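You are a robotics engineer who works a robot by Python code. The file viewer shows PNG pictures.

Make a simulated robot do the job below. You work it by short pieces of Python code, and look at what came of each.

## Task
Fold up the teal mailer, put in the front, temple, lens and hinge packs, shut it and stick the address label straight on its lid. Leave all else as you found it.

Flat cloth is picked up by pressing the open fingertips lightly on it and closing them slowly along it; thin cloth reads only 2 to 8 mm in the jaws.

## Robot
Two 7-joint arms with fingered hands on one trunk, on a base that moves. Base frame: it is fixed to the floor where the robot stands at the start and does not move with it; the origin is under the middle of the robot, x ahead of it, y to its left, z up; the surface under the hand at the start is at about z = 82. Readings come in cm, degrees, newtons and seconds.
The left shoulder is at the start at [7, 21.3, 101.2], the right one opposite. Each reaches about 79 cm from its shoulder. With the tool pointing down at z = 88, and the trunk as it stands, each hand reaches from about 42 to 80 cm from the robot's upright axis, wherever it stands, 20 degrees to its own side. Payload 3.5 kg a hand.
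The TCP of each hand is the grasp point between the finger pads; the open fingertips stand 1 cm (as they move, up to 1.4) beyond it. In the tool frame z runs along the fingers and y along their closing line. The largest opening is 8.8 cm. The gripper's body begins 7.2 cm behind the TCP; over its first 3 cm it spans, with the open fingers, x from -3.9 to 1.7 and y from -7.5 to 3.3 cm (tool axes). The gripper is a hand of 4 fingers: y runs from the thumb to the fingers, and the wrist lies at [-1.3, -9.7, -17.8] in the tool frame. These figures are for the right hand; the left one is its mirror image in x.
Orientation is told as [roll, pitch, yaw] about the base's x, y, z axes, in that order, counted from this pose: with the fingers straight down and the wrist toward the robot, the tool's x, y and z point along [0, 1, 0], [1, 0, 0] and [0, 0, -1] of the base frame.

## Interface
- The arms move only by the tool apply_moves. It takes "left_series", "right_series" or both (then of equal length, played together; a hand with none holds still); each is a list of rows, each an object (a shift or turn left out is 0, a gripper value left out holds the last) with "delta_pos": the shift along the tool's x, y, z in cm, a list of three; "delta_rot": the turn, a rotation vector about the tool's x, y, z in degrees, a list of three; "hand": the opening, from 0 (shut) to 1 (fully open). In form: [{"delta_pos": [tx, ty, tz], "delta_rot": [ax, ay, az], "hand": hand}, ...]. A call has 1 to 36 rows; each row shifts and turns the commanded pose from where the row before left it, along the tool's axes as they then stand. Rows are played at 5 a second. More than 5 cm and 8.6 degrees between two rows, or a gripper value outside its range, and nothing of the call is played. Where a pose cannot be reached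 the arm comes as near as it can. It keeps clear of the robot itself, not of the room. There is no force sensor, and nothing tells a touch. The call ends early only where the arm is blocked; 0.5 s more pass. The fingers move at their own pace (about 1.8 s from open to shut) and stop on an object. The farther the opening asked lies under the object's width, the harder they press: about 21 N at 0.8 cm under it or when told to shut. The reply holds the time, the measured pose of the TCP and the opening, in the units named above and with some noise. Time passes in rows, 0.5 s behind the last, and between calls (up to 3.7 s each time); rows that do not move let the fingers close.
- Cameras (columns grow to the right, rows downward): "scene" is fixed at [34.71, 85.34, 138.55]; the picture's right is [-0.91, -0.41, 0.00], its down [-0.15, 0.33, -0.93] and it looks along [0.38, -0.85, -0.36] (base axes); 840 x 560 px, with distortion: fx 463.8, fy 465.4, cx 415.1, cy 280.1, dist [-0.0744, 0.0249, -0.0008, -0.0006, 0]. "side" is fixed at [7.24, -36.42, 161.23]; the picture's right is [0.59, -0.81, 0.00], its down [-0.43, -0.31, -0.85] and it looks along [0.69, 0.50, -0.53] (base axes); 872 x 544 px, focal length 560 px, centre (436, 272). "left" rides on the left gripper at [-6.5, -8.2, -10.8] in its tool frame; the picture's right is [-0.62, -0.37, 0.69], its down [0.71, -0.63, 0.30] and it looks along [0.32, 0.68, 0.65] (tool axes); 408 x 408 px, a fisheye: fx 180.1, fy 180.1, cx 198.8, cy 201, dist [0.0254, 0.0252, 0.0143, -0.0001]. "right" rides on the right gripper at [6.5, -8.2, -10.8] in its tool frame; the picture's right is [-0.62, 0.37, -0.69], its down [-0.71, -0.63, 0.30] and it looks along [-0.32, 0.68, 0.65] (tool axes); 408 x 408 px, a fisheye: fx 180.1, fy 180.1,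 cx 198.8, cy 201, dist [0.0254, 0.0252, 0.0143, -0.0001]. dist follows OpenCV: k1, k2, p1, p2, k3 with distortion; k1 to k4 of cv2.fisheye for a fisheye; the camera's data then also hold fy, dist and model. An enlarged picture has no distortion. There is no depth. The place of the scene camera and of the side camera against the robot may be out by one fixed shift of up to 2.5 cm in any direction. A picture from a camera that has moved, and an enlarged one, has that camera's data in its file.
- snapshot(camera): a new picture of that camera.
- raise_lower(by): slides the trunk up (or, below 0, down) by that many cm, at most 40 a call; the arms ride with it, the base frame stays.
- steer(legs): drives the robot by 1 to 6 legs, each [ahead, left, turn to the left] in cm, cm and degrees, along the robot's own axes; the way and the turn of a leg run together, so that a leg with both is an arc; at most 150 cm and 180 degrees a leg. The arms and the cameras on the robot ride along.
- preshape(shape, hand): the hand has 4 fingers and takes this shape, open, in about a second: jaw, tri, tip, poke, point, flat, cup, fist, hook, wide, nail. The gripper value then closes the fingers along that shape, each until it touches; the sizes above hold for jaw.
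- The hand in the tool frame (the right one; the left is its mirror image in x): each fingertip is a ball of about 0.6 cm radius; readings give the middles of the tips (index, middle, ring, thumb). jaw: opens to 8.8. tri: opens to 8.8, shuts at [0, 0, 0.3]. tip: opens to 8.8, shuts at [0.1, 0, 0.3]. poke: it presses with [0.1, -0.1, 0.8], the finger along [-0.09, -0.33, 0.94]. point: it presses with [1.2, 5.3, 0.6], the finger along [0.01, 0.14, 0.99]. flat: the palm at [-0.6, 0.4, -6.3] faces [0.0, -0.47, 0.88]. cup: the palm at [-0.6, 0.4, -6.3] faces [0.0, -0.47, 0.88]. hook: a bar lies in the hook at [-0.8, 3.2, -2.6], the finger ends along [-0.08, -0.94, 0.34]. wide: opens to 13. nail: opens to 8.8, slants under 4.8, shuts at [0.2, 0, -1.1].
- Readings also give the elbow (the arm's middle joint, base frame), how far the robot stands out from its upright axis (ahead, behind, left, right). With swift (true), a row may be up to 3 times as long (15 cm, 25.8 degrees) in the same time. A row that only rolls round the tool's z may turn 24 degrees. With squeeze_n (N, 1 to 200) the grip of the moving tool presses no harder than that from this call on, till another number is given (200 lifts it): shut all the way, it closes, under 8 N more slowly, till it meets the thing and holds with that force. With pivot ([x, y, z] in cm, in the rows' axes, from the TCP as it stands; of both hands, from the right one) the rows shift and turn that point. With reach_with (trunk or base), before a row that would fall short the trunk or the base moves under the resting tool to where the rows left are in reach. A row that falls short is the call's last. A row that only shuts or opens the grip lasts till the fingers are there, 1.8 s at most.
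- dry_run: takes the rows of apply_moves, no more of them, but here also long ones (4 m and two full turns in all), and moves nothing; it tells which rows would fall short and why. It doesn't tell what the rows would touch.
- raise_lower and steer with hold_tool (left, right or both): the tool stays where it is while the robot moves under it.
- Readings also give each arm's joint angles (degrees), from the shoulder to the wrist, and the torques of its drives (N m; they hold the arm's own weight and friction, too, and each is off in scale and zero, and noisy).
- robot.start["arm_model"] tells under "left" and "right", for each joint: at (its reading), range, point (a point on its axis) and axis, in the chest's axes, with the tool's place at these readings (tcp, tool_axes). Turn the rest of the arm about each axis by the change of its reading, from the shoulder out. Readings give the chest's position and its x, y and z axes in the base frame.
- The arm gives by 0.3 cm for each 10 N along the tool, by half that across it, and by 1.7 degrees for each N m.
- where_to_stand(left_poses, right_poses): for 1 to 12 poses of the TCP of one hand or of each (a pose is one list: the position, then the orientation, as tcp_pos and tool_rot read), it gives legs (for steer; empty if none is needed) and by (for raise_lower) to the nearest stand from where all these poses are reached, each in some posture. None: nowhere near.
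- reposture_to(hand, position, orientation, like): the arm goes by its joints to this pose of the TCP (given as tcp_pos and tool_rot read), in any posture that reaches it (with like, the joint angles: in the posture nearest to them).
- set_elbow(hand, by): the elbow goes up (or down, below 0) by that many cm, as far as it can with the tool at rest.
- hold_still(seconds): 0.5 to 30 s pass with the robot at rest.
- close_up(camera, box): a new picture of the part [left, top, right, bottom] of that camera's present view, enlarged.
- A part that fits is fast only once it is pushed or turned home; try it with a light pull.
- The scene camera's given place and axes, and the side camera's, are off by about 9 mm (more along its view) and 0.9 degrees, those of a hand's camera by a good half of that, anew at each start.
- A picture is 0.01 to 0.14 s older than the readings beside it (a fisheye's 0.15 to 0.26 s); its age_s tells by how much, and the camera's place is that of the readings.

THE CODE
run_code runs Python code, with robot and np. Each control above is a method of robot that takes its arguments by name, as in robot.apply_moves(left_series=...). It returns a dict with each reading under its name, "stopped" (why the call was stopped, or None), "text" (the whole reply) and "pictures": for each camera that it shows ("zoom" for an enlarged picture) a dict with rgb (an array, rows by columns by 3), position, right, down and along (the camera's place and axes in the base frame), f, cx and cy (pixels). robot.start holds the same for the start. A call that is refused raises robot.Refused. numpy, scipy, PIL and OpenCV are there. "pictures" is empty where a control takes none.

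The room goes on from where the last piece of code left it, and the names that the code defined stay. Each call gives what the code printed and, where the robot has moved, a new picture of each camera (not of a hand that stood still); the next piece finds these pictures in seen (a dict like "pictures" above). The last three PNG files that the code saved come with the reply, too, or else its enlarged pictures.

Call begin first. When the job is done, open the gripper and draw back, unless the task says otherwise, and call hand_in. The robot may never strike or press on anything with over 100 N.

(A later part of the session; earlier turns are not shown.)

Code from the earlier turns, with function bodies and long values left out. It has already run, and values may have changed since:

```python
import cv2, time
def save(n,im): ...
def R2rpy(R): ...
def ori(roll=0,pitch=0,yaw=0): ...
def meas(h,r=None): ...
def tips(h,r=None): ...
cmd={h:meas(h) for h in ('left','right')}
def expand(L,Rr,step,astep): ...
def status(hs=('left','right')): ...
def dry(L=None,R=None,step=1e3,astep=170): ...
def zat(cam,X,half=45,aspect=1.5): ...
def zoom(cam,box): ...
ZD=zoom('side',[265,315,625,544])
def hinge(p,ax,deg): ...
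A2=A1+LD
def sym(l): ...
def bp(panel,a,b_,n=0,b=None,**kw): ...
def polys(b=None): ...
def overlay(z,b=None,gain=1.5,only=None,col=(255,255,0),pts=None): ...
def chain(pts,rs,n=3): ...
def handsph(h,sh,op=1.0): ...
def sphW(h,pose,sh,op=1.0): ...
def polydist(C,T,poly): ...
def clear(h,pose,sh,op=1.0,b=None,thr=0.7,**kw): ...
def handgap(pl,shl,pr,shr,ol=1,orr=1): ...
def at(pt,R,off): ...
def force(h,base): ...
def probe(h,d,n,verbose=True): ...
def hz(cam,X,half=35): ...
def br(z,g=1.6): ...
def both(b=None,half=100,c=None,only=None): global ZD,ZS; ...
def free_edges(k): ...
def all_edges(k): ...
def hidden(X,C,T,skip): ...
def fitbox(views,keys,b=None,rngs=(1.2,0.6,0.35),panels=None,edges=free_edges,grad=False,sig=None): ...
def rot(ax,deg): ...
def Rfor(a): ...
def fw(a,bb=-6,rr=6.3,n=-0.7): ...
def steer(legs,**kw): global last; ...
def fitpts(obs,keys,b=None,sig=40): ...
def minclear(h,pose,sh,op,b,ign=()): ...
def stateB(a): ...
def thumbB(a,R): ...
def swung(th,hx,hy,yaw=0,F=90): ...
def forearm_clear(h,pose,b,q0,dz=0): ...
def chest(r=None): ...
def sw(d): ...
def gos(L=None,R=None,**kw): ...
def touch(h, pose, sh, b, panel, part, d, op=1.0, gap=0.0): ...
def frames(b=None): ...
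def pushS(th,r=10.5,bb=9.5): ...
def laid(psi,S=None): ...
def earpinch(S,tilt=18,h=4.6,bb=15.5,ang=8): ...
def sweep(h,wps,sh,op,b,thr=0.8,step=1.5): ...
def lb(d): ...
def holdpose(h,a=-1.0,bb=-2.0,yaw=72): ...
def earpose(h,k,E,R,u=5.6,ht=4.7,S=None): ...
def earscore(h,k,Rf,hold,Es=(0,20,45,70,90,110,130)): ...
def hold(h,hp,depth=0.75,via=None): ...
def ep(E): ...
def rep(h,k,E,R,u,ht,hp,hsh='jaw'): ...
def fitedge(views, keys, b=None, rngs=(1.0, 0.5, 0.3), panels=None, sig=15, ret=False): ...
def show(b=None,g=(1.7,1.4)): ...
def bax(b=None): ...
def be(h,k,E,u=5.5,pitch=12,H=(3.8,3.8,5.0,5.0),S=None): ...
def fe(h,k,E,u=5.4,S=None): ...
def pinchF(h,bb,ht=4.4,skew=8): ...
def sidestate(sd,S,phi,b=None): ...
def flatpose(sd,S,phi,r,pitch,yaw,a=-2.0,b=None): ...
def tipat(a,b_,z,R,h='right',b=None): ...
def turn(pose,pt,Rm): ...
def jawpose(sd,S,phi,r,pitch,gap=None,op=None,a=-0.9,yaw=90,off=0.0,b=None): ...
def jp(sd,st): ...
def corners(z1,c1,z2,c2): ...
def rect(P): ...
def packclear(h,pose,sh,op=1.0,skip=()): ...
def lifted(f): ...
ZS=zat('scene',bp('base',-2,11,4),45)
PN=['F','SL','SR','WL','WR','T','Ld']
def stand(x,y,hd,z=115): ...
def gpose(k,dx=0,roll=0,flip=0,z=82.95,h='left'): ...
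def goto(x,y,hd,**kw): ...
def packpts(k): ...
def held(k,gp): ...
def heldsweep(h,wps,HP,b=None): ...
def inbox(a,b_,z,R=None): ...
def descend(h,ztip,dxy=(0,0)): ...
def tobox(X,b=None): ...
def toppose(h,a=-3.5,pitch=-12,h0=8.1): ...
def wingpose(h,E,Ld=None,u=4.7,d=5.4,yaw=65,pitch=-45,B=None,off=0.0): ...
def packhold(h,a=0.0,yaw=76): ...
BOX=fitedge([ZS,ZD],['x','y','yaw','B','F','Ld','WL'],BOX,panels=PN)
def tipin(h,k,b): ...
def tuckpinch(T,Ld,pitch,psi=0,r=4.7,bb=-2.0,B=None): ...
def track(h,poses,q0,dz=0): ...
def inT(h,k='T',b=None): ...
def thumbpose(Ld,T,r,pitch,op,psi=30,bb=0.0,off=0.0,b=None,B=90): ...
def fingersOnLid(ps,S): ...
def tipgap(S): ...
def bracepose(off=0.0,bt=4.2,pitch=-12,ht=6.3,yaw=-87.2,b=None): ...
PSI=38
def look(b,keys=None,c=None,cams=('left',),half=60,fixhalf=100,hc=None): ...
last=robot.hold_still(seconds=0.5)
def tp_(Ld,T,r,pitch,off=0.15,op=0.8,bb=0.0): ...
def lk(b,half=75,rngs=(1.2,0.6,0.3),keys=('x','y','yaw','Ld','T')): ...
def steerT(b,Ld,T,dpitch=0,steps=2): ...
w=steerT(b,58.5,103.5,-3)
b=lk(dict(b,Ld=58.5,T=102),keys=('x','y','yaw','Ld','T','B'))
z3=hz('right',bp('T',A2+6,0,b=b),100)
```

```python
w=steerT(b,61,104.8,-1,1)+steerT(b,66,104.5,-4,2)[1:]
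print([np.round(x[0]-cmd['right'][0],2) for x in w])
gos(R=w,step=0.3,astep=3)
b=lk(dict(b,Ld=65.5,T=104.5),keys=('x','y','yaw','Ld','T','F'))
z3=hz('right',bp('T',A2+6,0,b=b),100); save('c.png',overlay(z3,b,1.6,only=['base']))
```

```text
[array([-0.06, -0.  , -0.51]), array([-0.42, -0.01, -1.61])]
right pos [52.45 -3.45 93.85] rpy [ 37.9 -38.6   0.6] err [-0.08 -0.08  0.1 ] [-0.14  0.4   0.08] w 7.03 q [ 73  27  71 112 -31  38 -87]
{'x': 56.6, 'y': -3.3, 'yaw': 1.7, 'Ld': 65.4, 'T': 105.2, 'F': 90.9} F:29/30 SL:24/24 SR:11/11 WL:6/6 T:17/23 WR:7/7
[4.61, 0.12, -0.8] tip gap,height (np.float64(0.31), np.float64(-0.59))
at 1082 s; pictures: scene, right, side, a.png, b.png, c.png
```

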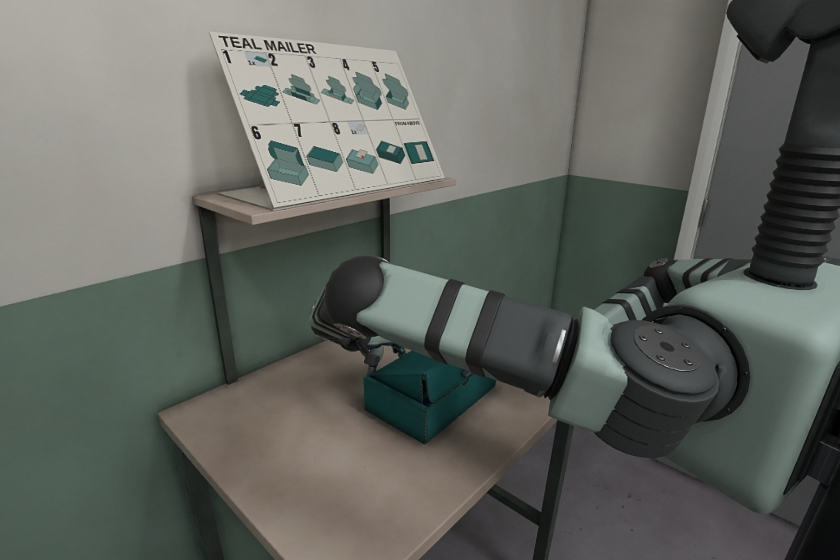

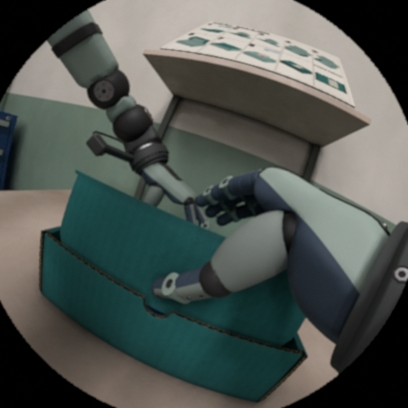

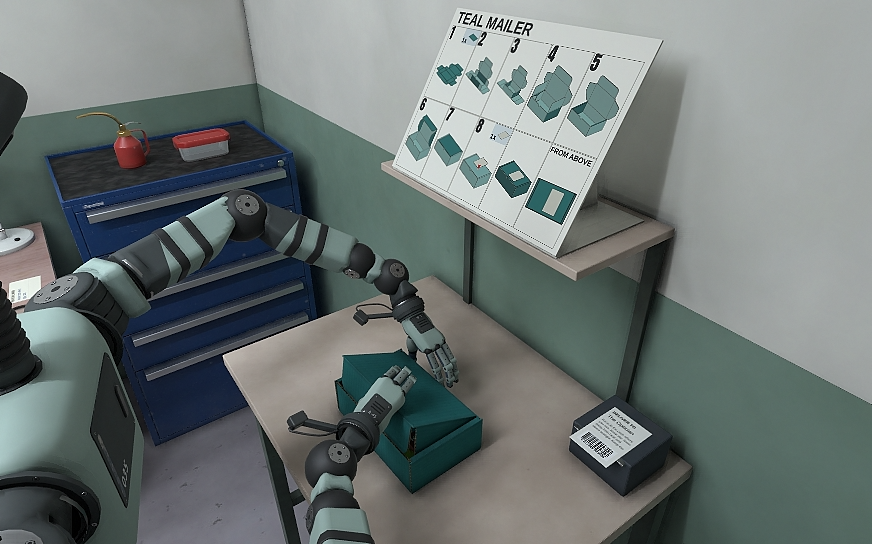

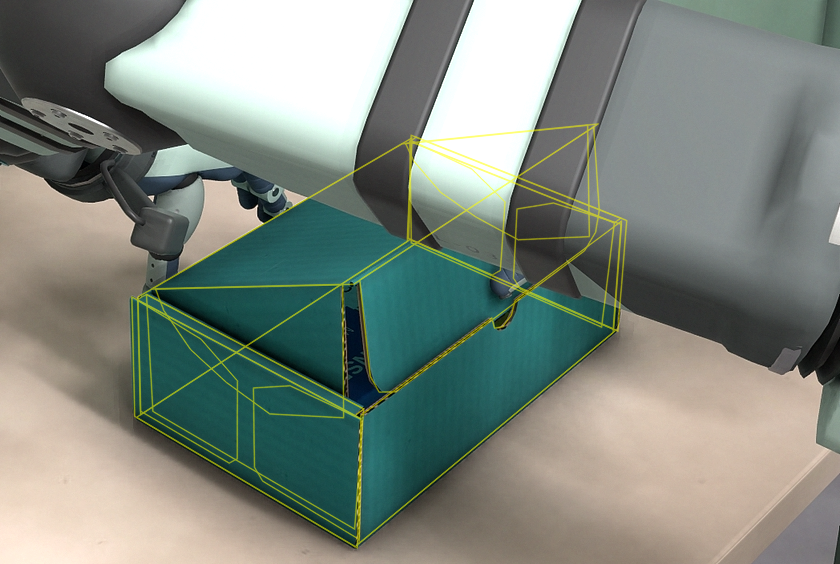

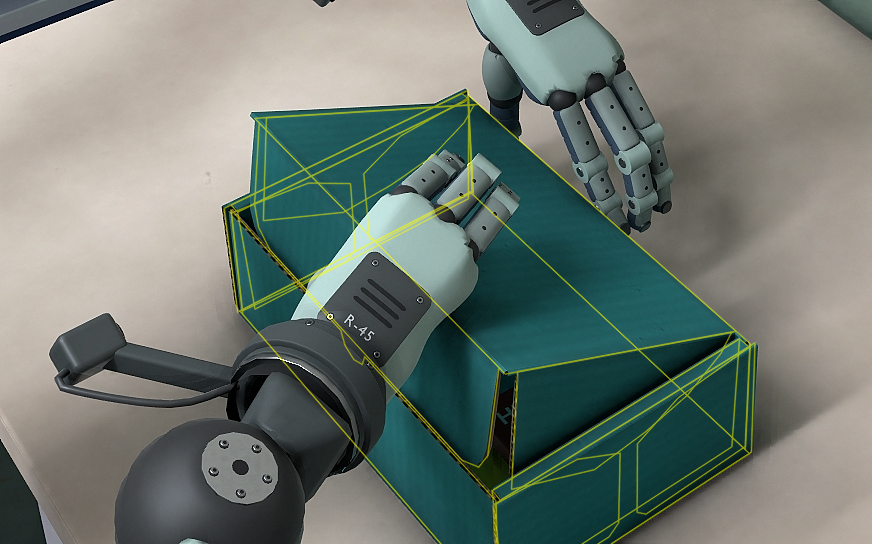

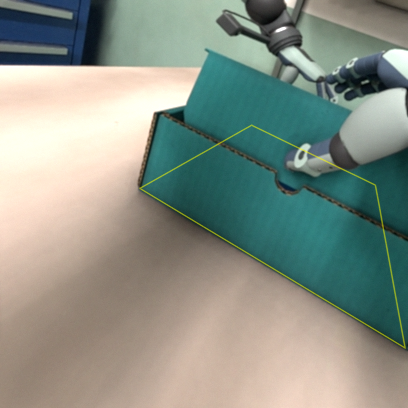

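```python
w=steerT(b,70,103.3,-2,2)
print([np.round(x[0]-cmd['right'][0],2) for x in w], clear('right',w[-1],'jaw',0.8,b=dict(b,Ld=70,T=103.3),thr=1))
gos(R=w,step=0.3,astep=3)
b=lk(dict(b,Ld=69.5,T=103.5),keys=('x','y','yaw','Ld','T','F'))
z3=hz('right',bp('T',A2+6,0,b=b),100); save('c.png',overlay(z3,b,1.6,only=['base'])); print(tobox(tips('right')[3],b))
```

```text
[array([-0.17, -0.01, -0.51]), array([-0.33, -0.01, -1.03])] {'thumb-F': 0.3, 'thumb-T': -0.1}
right pos [52.06 -3.42 92.78] rpy [ 37.7 -40.8   0.8] err [-0.15 -0.04  0.06] [-0.33  0.2   0.15] w 7.09 q [ 71  26  69 111 -37  36 -92]
{'x': 56.7, 'y': -3.3, 'yaw': 1.9, 'Ld': 69.1, 'T': 104.0, 'F': 90.8} F:27/27 SL:24/24 SR:11/11 WL:5/5 T:13/14 WR:6/6
[4.88, 0.26, -0.8] tip gap,height (np.float64(0.23), np.float64(-1.49))
[-7.61  0.26  7.63]
at 1086 s; pictures: scene, right, left, side, a.png, b.png, c.png
```

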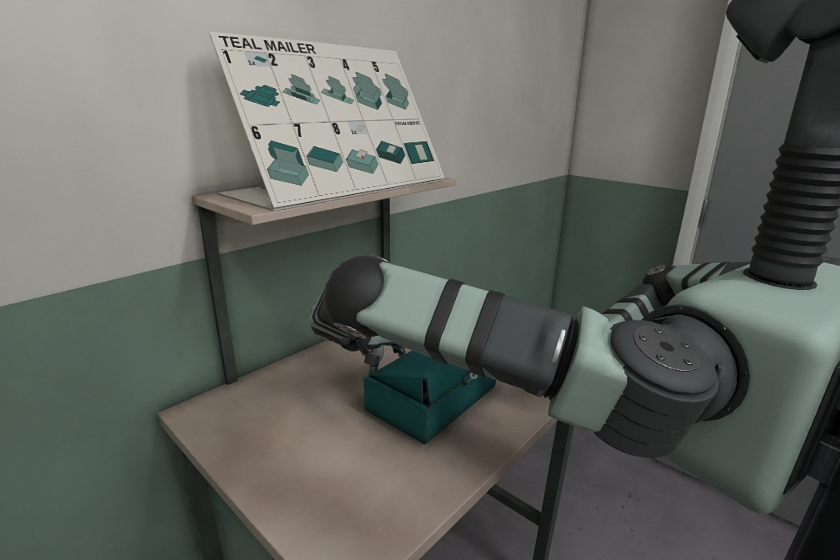

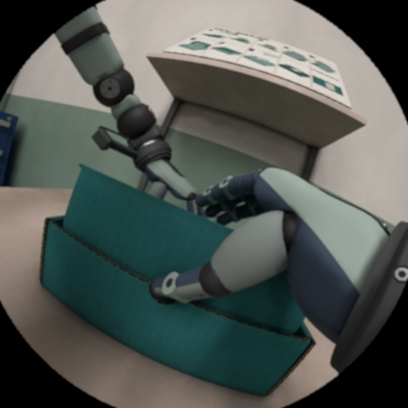

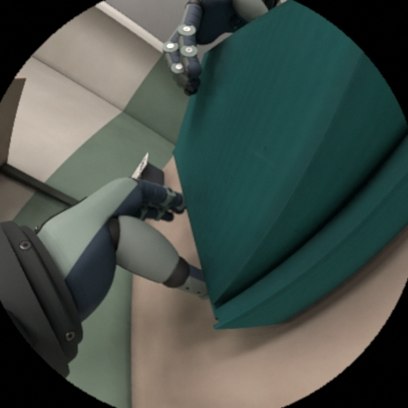

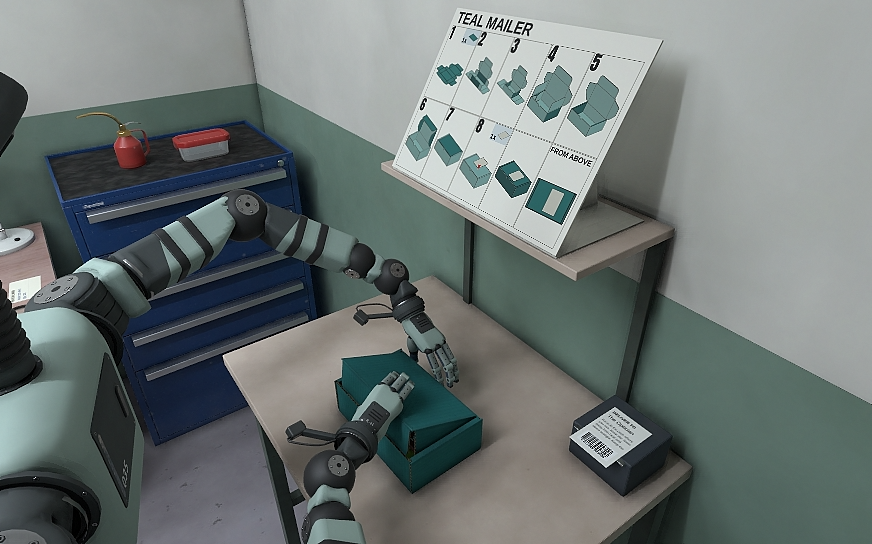

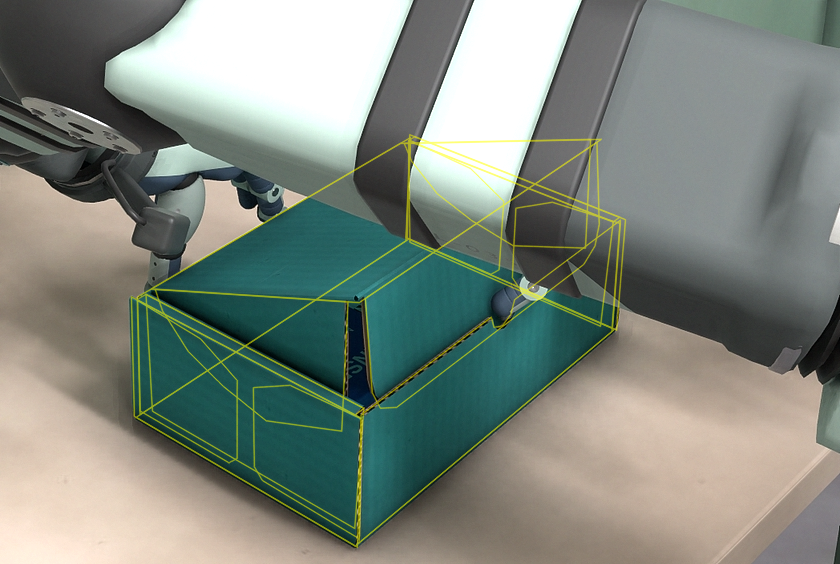

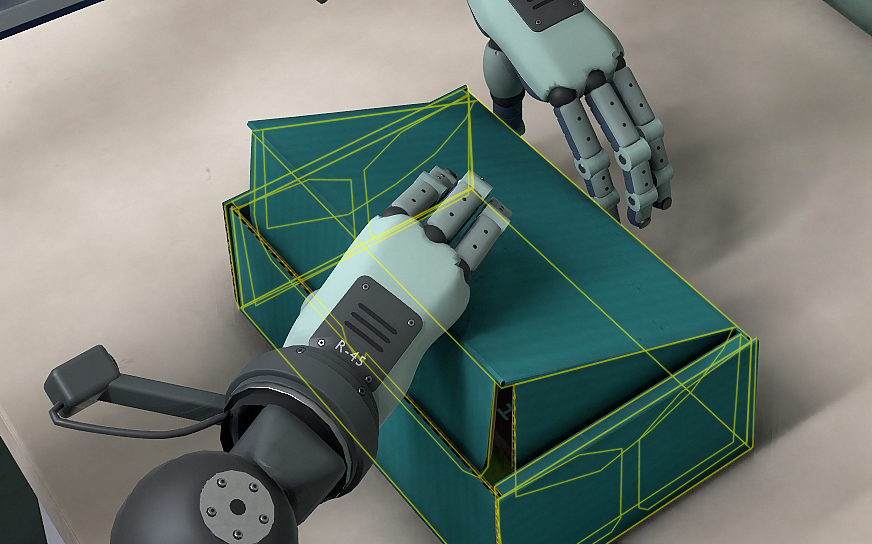

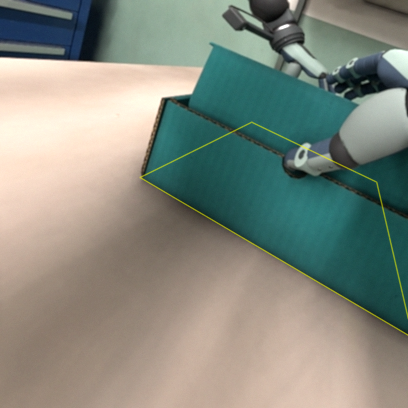

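```python
def lidpose(Ld,s=3.0,bb=5.5,off=0.0,b=None,pitch=-15):
    S=dict(b or BOX,Ld=Ld); R=ori(0,pitch,S['yaw']-90)
    return at(bp('Ld',A2-s,bb,-0.09-0.68-off,b=S),R,(-0.5,4.9,0.2))
BOX.update({k:b[k] for k in('x','y','yaw','Ld','T','F','B')})
pl,Rl=cmd['left']; lp=lidpose(69,off=1.5)
wl=[(pl+[1.5,0,0],Rl),(pl+[1.5,5,9],Rl),(lp[0]+[3,1,2],lp[1]),lp]
print(sweep('left',wl,'jaw',1,BOX,thr=1.0)); out,_=expand(wl,None,1.5,6); print(min(handgap(p_,'jaw',meas('right'),'jaw',1,0.8) for p_ in out['left']), dry(L=wl)[:60])
gos(L=wl[:1],step=0.3,quiet=True); gos(L=wl[1:],step=2)
b=lk(dict(b),keys=('x','y','yaw','Ld','T','F')); print(inT('left','Ld',b))
```

```text
{}
(3.7, 'mid', 'index') every row is in reach
left fingertips at the last pose, as n
left pos [54.32  6.91 94.78] rpy [ -0.1 -15.  -88.2] err [ 0.08 -0.02  0.09] [-0.    0.1  -0.08] w 8.81 q [137  56  20 105   2 -36 -98]
{'x': 56.8, 'y': -3.2, 'yaw': 1.7, 'Ld': 68.6, 'T': 103.8, 'F': 90.8} F:28/28 SL:24/24 WL:5/6 T:17/17 SR:10/10 WR:6/6
[5.03, 0.09, -0.87] tip gap,height (np.float64(0.19), np.float64(-1.36))
[[-2.97, 5.37, -2.24], [-4.3, 5.22, -2.65], [-5.45, 5.41, -3.48], [-4.29, 15.03, -0.15]]
at 1090 s; pictures: scene, left, side, a.png, b.png
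```

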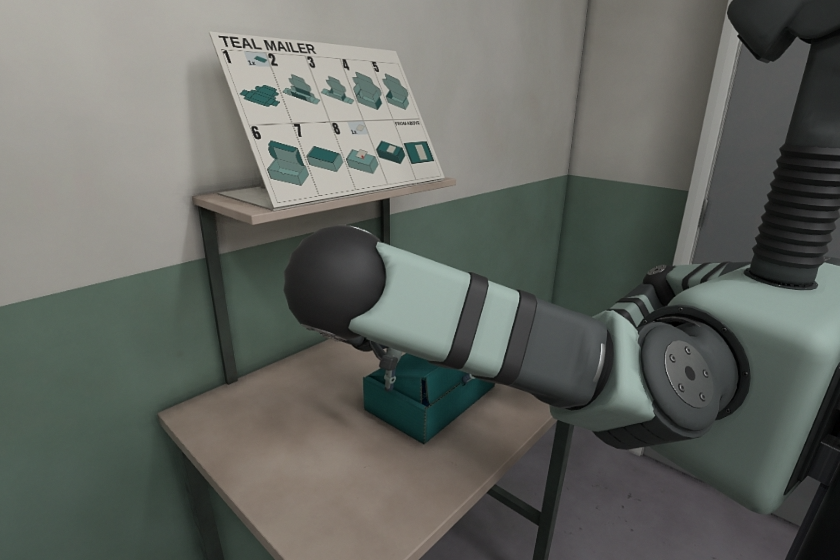

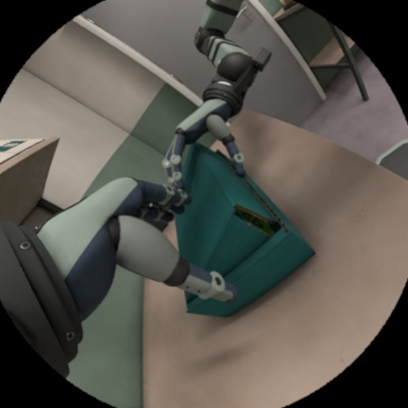

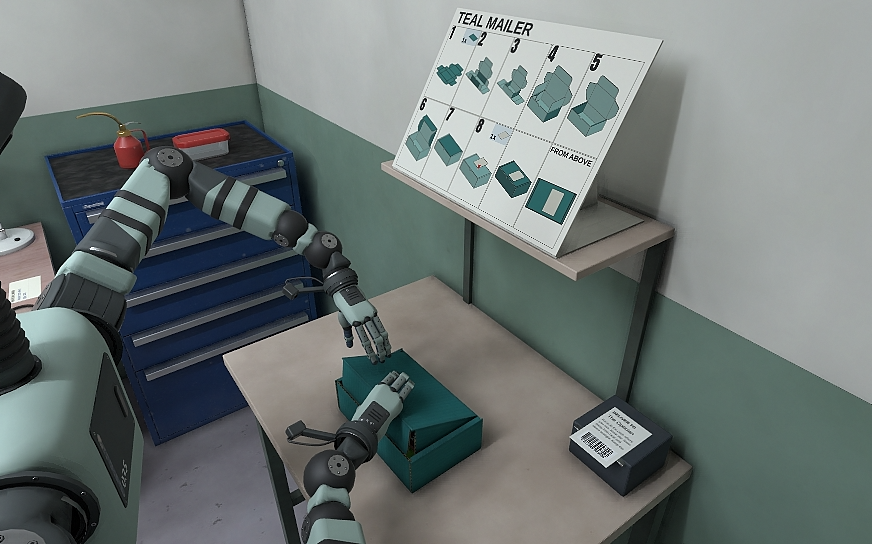

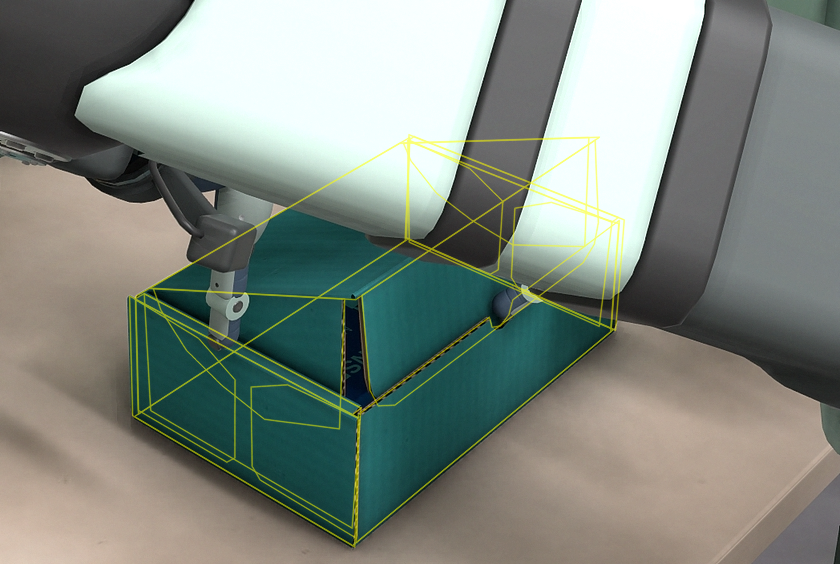

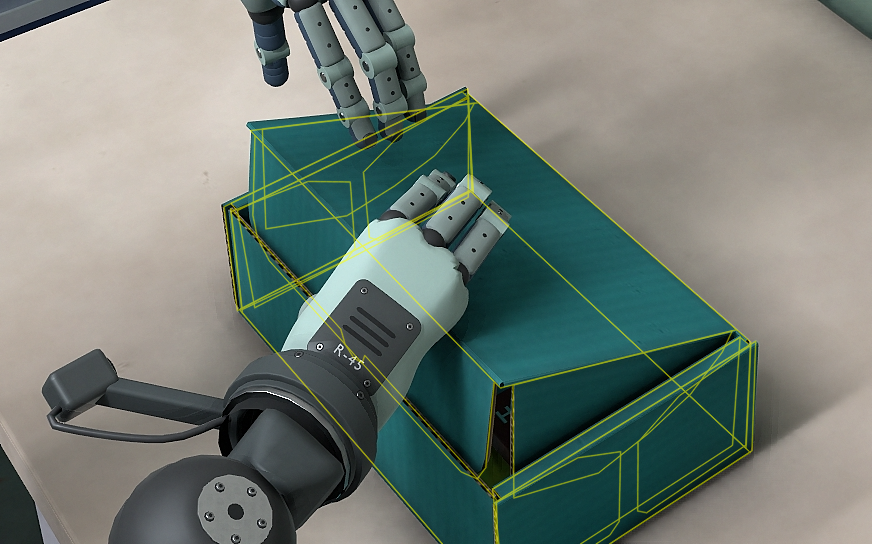

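```python
BOX.update({k:b[k] for k in('x','y','yaw','Ld','T','F','B')})
print(clear('left',lidpose(91),'jaw',1,b=dict(BOX,Ld=90,T=90),thr=1.0))
gos(L=[lidpose(69.5,off=0.0)],step=0.4,quiet=True)
pr,Rr=cmd['right']
gos(R=[(pr+[-0.8,0,0.15],Rr),(pr+[-3,0,1],Rr)],step=0.3,quiet=True)
gos(R=[(pr+[-7,-6,4],Rr)],step=2,quiet=True)
b=lk(dict(b,Ld=70,T=101),keys=('x','y','yaw','Ld','T','F'))
baseL=np.array(last['left_joint torques'])
gos(L=[lidpose(75),lidpose(81)],step=0.4); print(force('left',baseL))
b=lk(dict(b,Ld=80,T=97),keys=('x','y','yaw','Ld','T','F')); print(inT('left','Ld',b))
```

```text
{'index-Ld': -0.1, 'mid-Ld': -0.1, 'ring f-Ld': -0.1}
{'x': 56.8, 'y': -3.2, 'yaw': 1.6, 'Ld': 68.9, 'T': 109.5, 'F': 90.9} F:29/30 SL:24/24 SR:11/11 WL:5/5 T:15/24 WR:6/6
[1.0, -5.57, -8.83] tip gap,height (np.float64(0.87), np.float64(-1.48))
left pos [53.    6.91 91.09] rpy [ -0.1 -15.3 -88.2] err [-0.06 -0.05  0.1 ] [-0.3   0.09  0.1 ] w 8.56 q [ 130   56   18  107   -2  -32 -102]
[ 0.69 -1.33  1.46]
{'x': 56.8, 'y': -3.2, 'yaw': 1.6, 'Ld': 81.9, 'T': 98.4, 'F': 90.6} F:28/28 SL:24/24 WL:2/2 T:4/5 SR:10/10
[-2.39, -5.54, -8.09] tip gap,height (np.float64(0.27), np.float64(-4.69))
[[-2.99, 6.13, -0.59], [-4.36, 5.26, -1.13], [-5.68, 5.46, -1.67], [-3.78, 15.14, 1.35]]
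at 1097 s; pictures: scene, right, left, side, a.png, b.png
```

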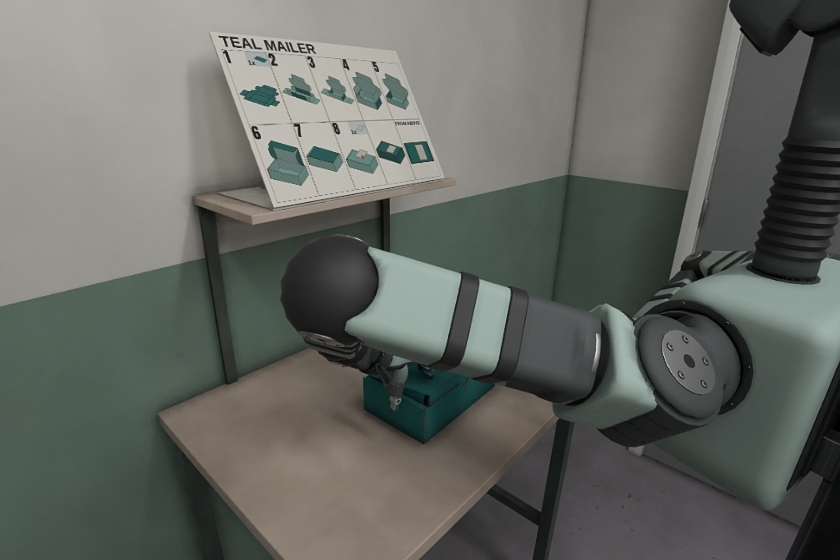

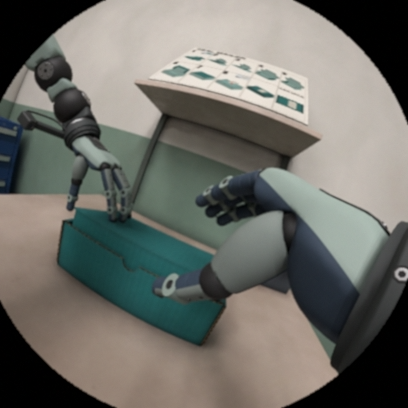

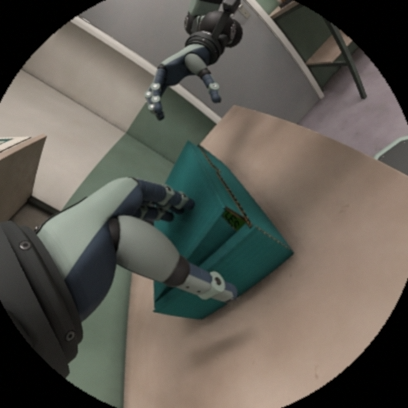

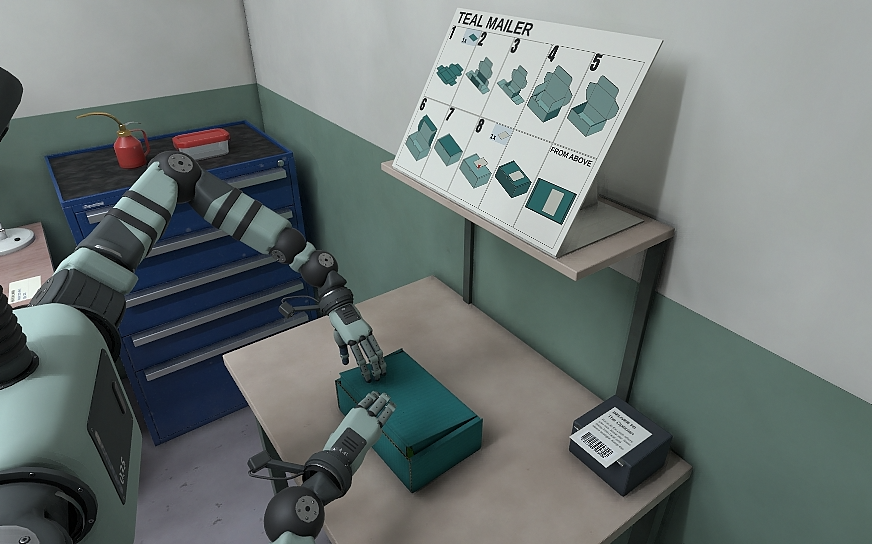

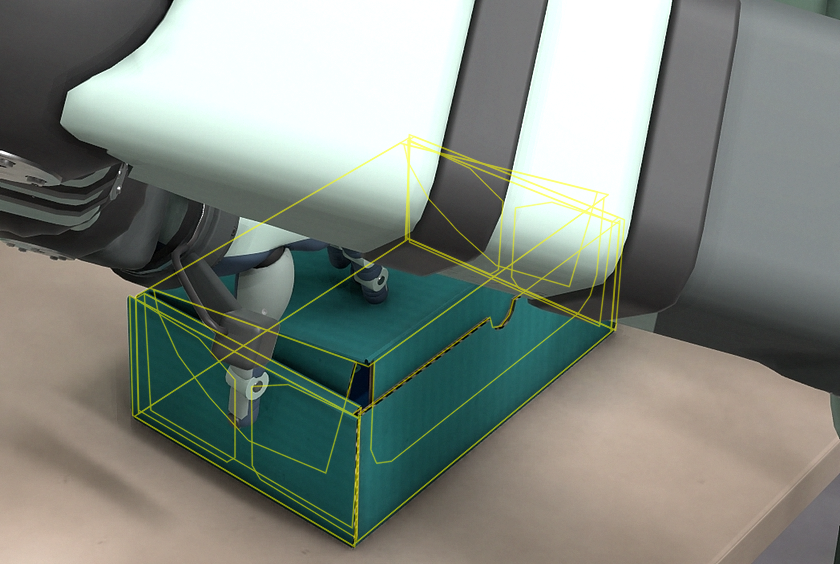

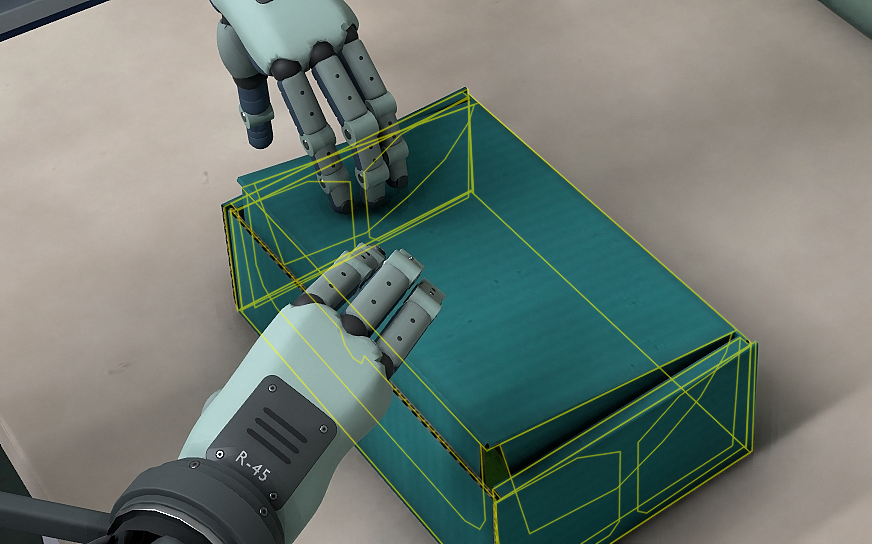

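```python
gos(L=[lidpose(86),lidpose(89.5)],step=0.3); print(force('left',baseL))
def lk2(b,half=70,keys=('x','y','yaw','Ld','F')):
    both(b,half,c=bp('base',-1,0,5,b=b)); b=fitedge([ZS,ZD],list(keys),b,panels=PN); save('a.png',overlay(ZS,b,1.7,only=['base'])); save('b.png',overlay(ZD,b,1.5,only=['base'])); return b
b=lk2(dict(b,Ld=89.5,T=90)); print([np.round(tobox(t,b),2).tolist() for t in tips('left')])
z3=hz('right',bp('base',-7,3,7,b=b),55); save('c.png',overlay(z3,b,1.7,only=['base']))
```

```text
left pos [52.72  6.99 89.47] rpy [ -0.1 -15.2 -88.2] err [-0.09  0.05  0.17] [-0.2   0.09  0.1 ] w 8.62 q [ 127   56   19  106   -4  -31 -103]
[ 3.45 -5.58 -4.11]
{'x': 56.8, 'y': -3.2, 'yaw': 1.7, 'Ld': 99.7, 'F': 89.3} F:27/27 SL:23/23 WL:2/2 SR:10/10
[[-4.3, 6.26, 7.77], [-2.84, 5.36, 8.14], [-1.46, 5.55, 8.5], [-3.78, 15.18, 5.77]]
at 1099 s; pictures: scene, left, side, a.png, b.png, c.png
```

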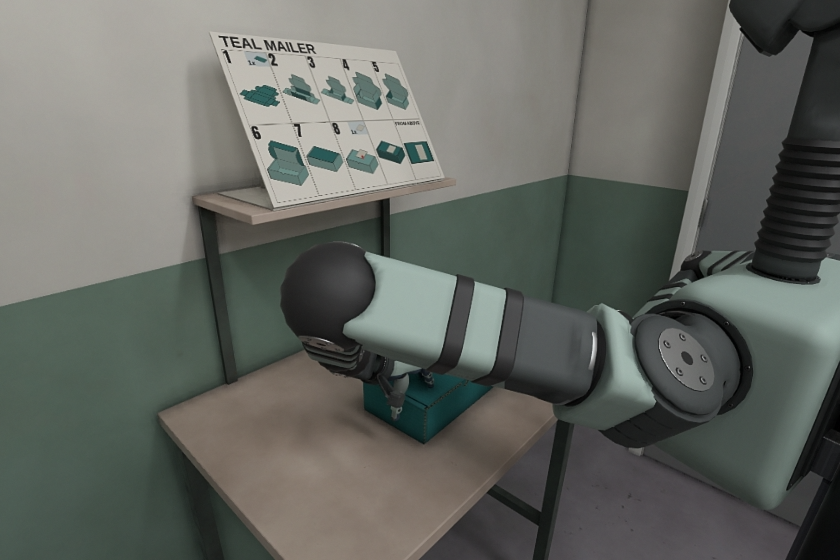

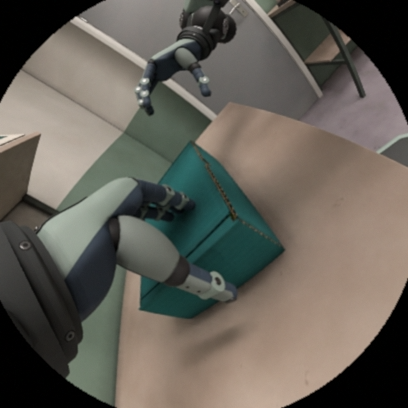

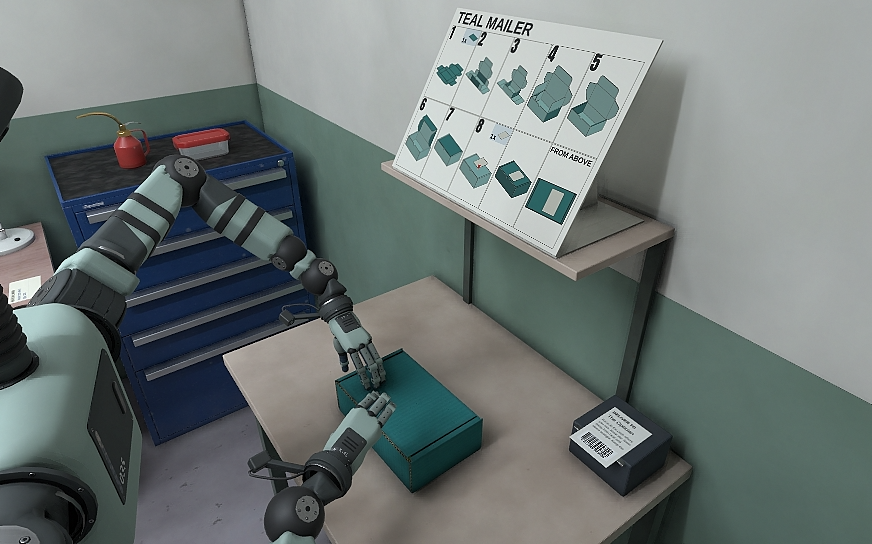

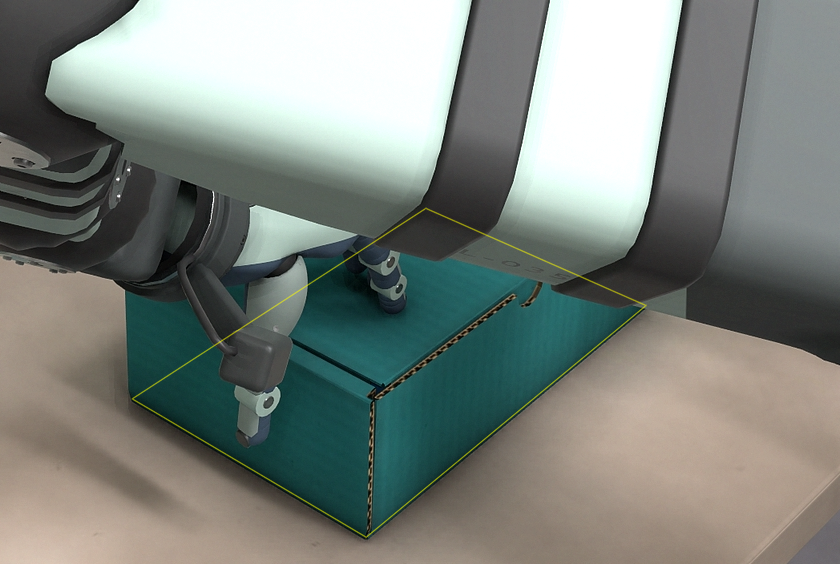

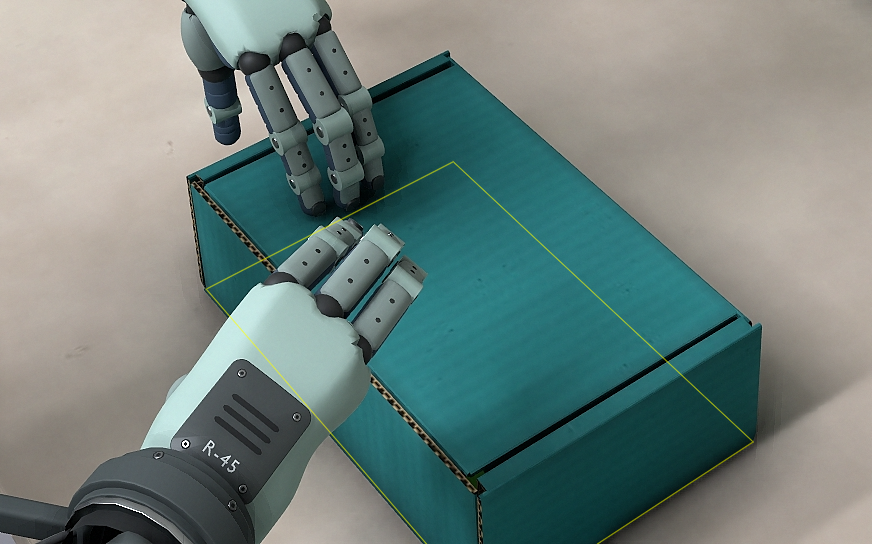

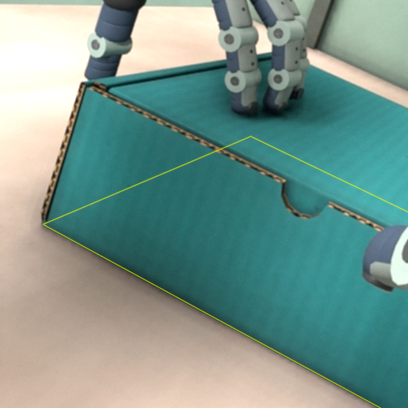

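```python
b['Ld']=90;b['T']=90;b['WL']=87;b['WR']=89;BOX.update(b)
pl,Rl=cmd['left']
gos(L=[(pl+[0,0,-0.12],Rl)],quiet=True); last=robot.hold_still(seconds=1.0)
gos(L=[(pl+[0,0,1.5],Rl)],step=0.2,quiet=True)
gos(L=[(pl+[0,8,6],Rl),(np.array([52,26,99.]),ori(0,-45,-70))],step=2.5)
last=robot.hold_still(seconds=3.0)
b=lk2(dict(b),keys=('x','y','yaw','F'))
z3=hz('right',bp('base',-7,3,7,b=b),55); save('c.png',overlay(z3,b,1.7,only=['base']))
```

```text
left pos [52.25 25.9  99.13] rpy [ -0.3 -45.2 -69.8] err [ 0.25 -0.1   0.13] [-0.26  0.13 -0.01] w 8.61 q [171  74 -45  91 -61 -52 -76]
{'x': 56.8, 'y': -3.2, 'yaw': 1.7, 'F': 89.0} F:16/16 SL:8/8 SR:10/10
at 1108 s; pictures: scene, left, side, a.png, b.png, c.png
```

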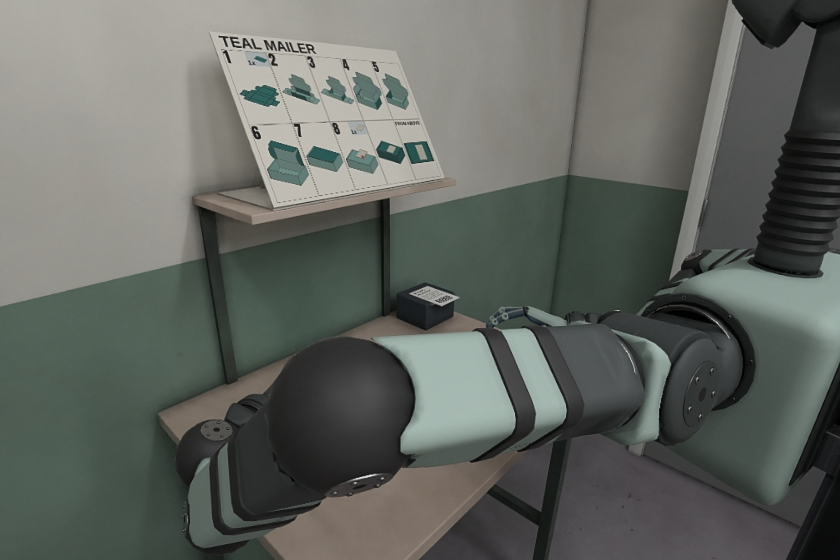

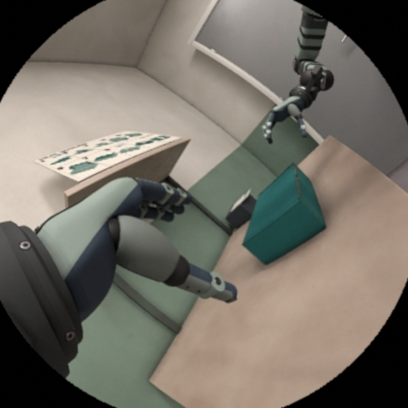

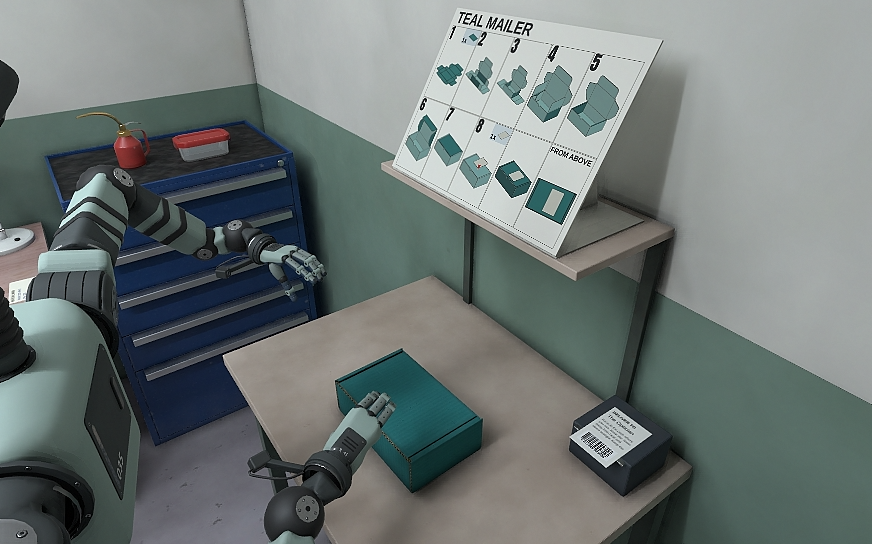

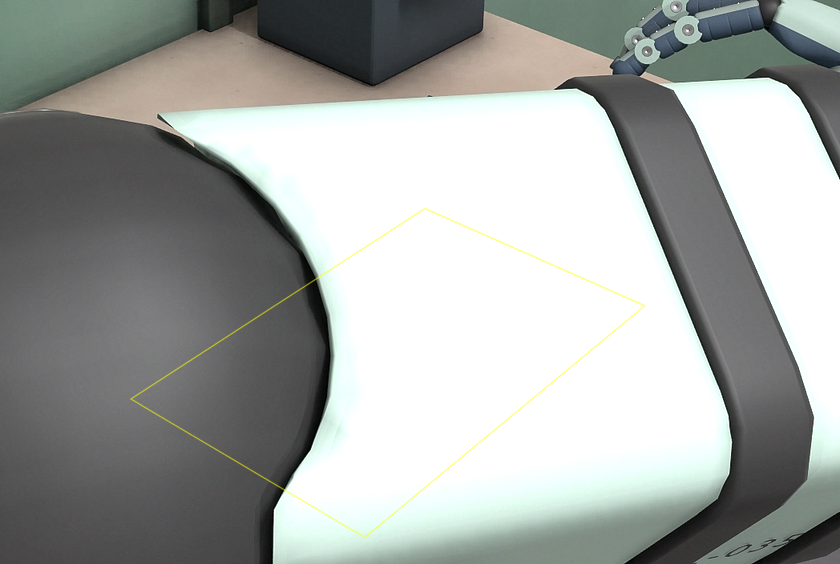

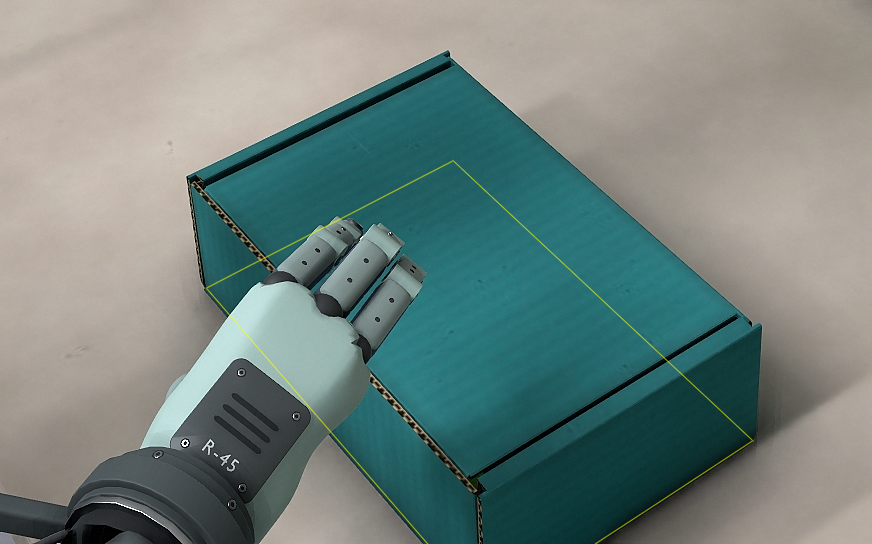

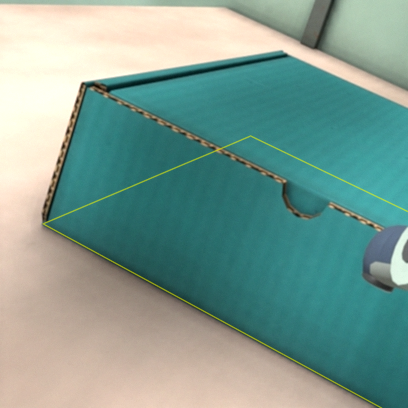

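```python
LS=zat('scene',np.array([80,-29,89.5]),32); LD=zat('side',np.array([80,-29,89]),48)
save('a.png',LS['rgb']); save('b.png',LD['rgb'])
zs=zoom('side',[440,105,620,235]); save('c.png',zs['rgb'])
```

```text
at 1108 s; pictures: a.png, b.png, c.png
```

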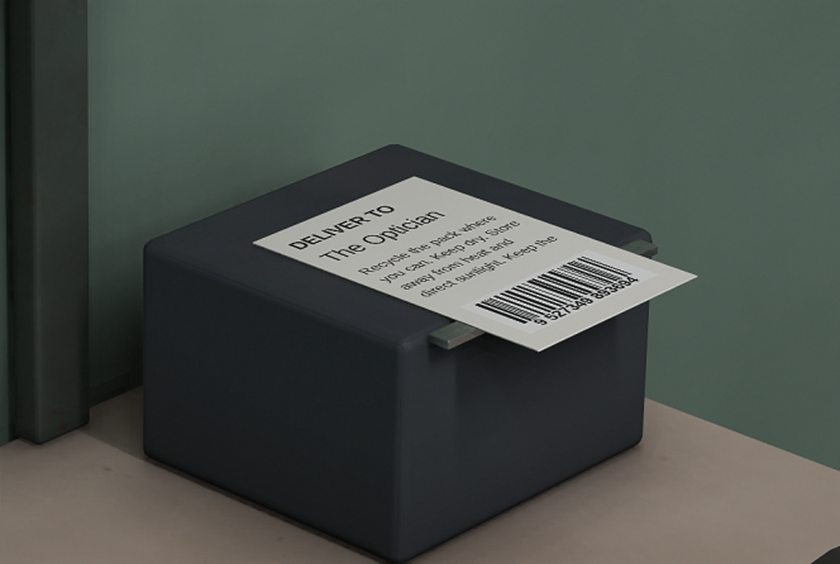

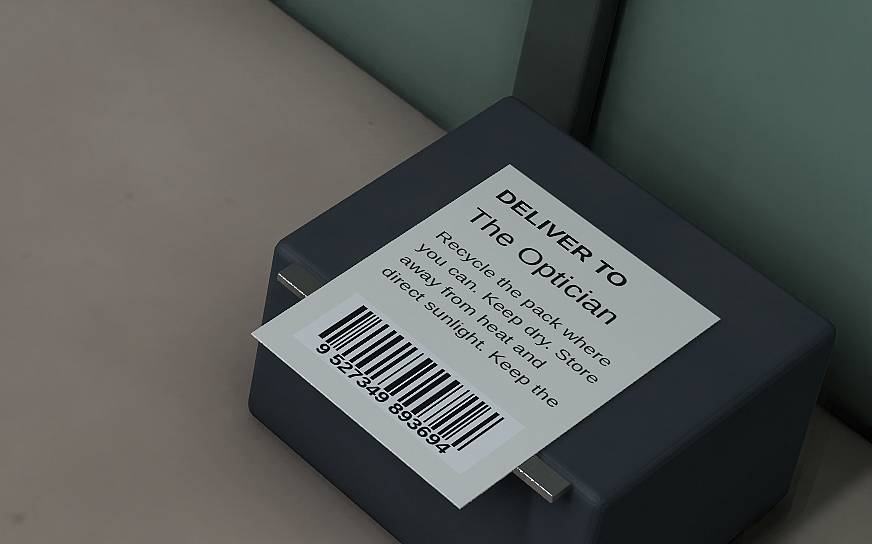

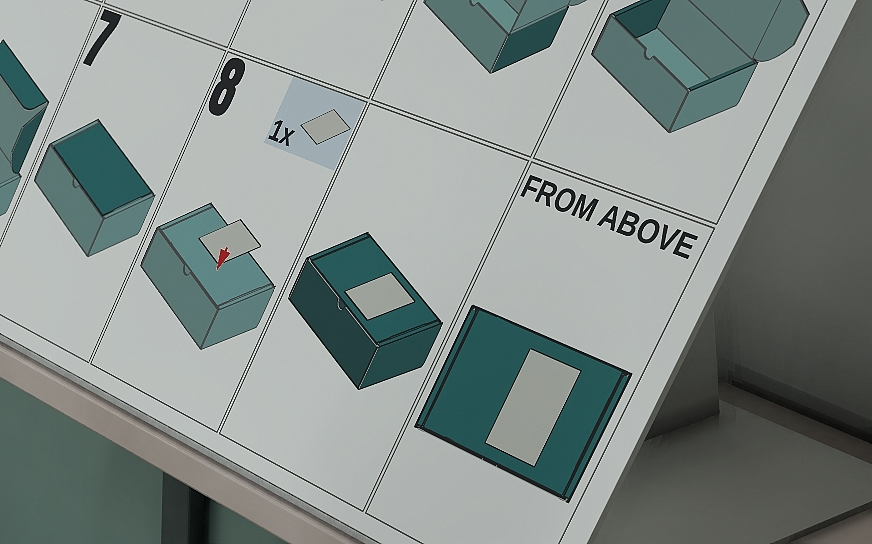

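```python
LP=corners(LS,[(539,351),(253,243),(414,177),(698,276)],LD,[(251,333),(510,164),(720,319),(461,508)])
LR=rect(LP)
print('bar'); BP_=corners(LS,[(445,341),(658,247)],LD,[(277,273),(553,497)])
print('disp'); DP=corners(LS,[(400,344),(146,243),(396,145)],LD,[(277,245),(511,97),(832,327)])
zs=zoom('side',[512,165,590,228]); save('c.png',zs['rgb']); print(zs['rgb'].shape)
```

```text
[ 73.39 -26.4   89.7 ] [0.04, 0.04]
[ 84.78 -26.53  89.7 ] [0.04, 0.04]
[ 84.72 -34.1   89.68] [0.03, 0.03]
[ 73.34 -34.01  89.7 ] [0.05, 0.05]
{'c': array([ 79.06, -30.26,  89.69]), 'L': 11.3897600317888, 'W': 7.588855897952676, 'yaw': -0.5667452107208575, 'top': 89.69436793492919}
bar
[ 75.88 -25.19  89.58] [0.02, 0.02]
[ 75.76 -35.2   89.56] [0.04, 0.04]
disp
[ 76.87 -24.34  89.44] [0.04, 0.04]
[ 87.4  -24.54  89.5 ] [0.0, 0.0]
[ 87.22 -36.13  89.51] [0.03, 0.03]
(544, 872, 3)
at 1108 s; pictures: c.png
```

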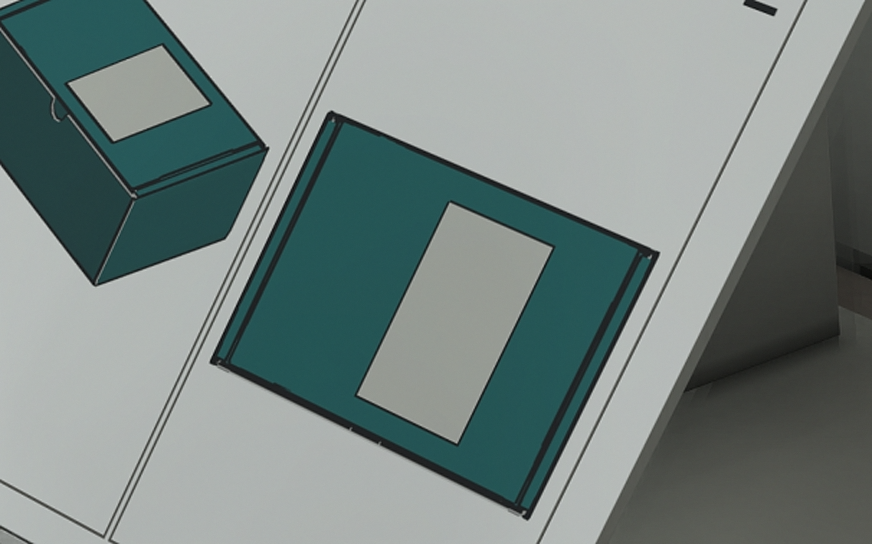

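```python
src=np.float32([(331,112),(658,254),(528,518),(212,361)])  # back-left, back-right, front-right, front-left
dst=np.float32([(7.51,11.94),(7.51,-11.94),(-7.51,-11.94),(-7.51,11.94)])
Hm=cv2.getPerspectiveTransform(src,dst)
L_=cv2.perspectiveTransform(np.float32([[(449,202),(553,247),(458,444),(356,395)]]),Hm)[0]; print(L_,L_.mean(0))
print(cv2.perspectiveTransform(np.float32([[(351,429),(380,443)]]),Hm)[0])
print(chest())
```

```text
[[ 5.64  1.82]
 [ 5.69 -5.71]
 [-5.67 -5.78]
 [-5.71  1.79]] [-0.01 -1.97]
[[-7.46  1.09]
 [-7.44 -1.09]]
(array([  2.88,  -1.75, 115.29]), array([[ 0.97,  0.26,  0.  ],
       [-0.26,  0.97,  0.  ],
       [-0.  , -0.  ,  1.  ]]))
at 1108 s; pictures: none, as the robot has not moved
```

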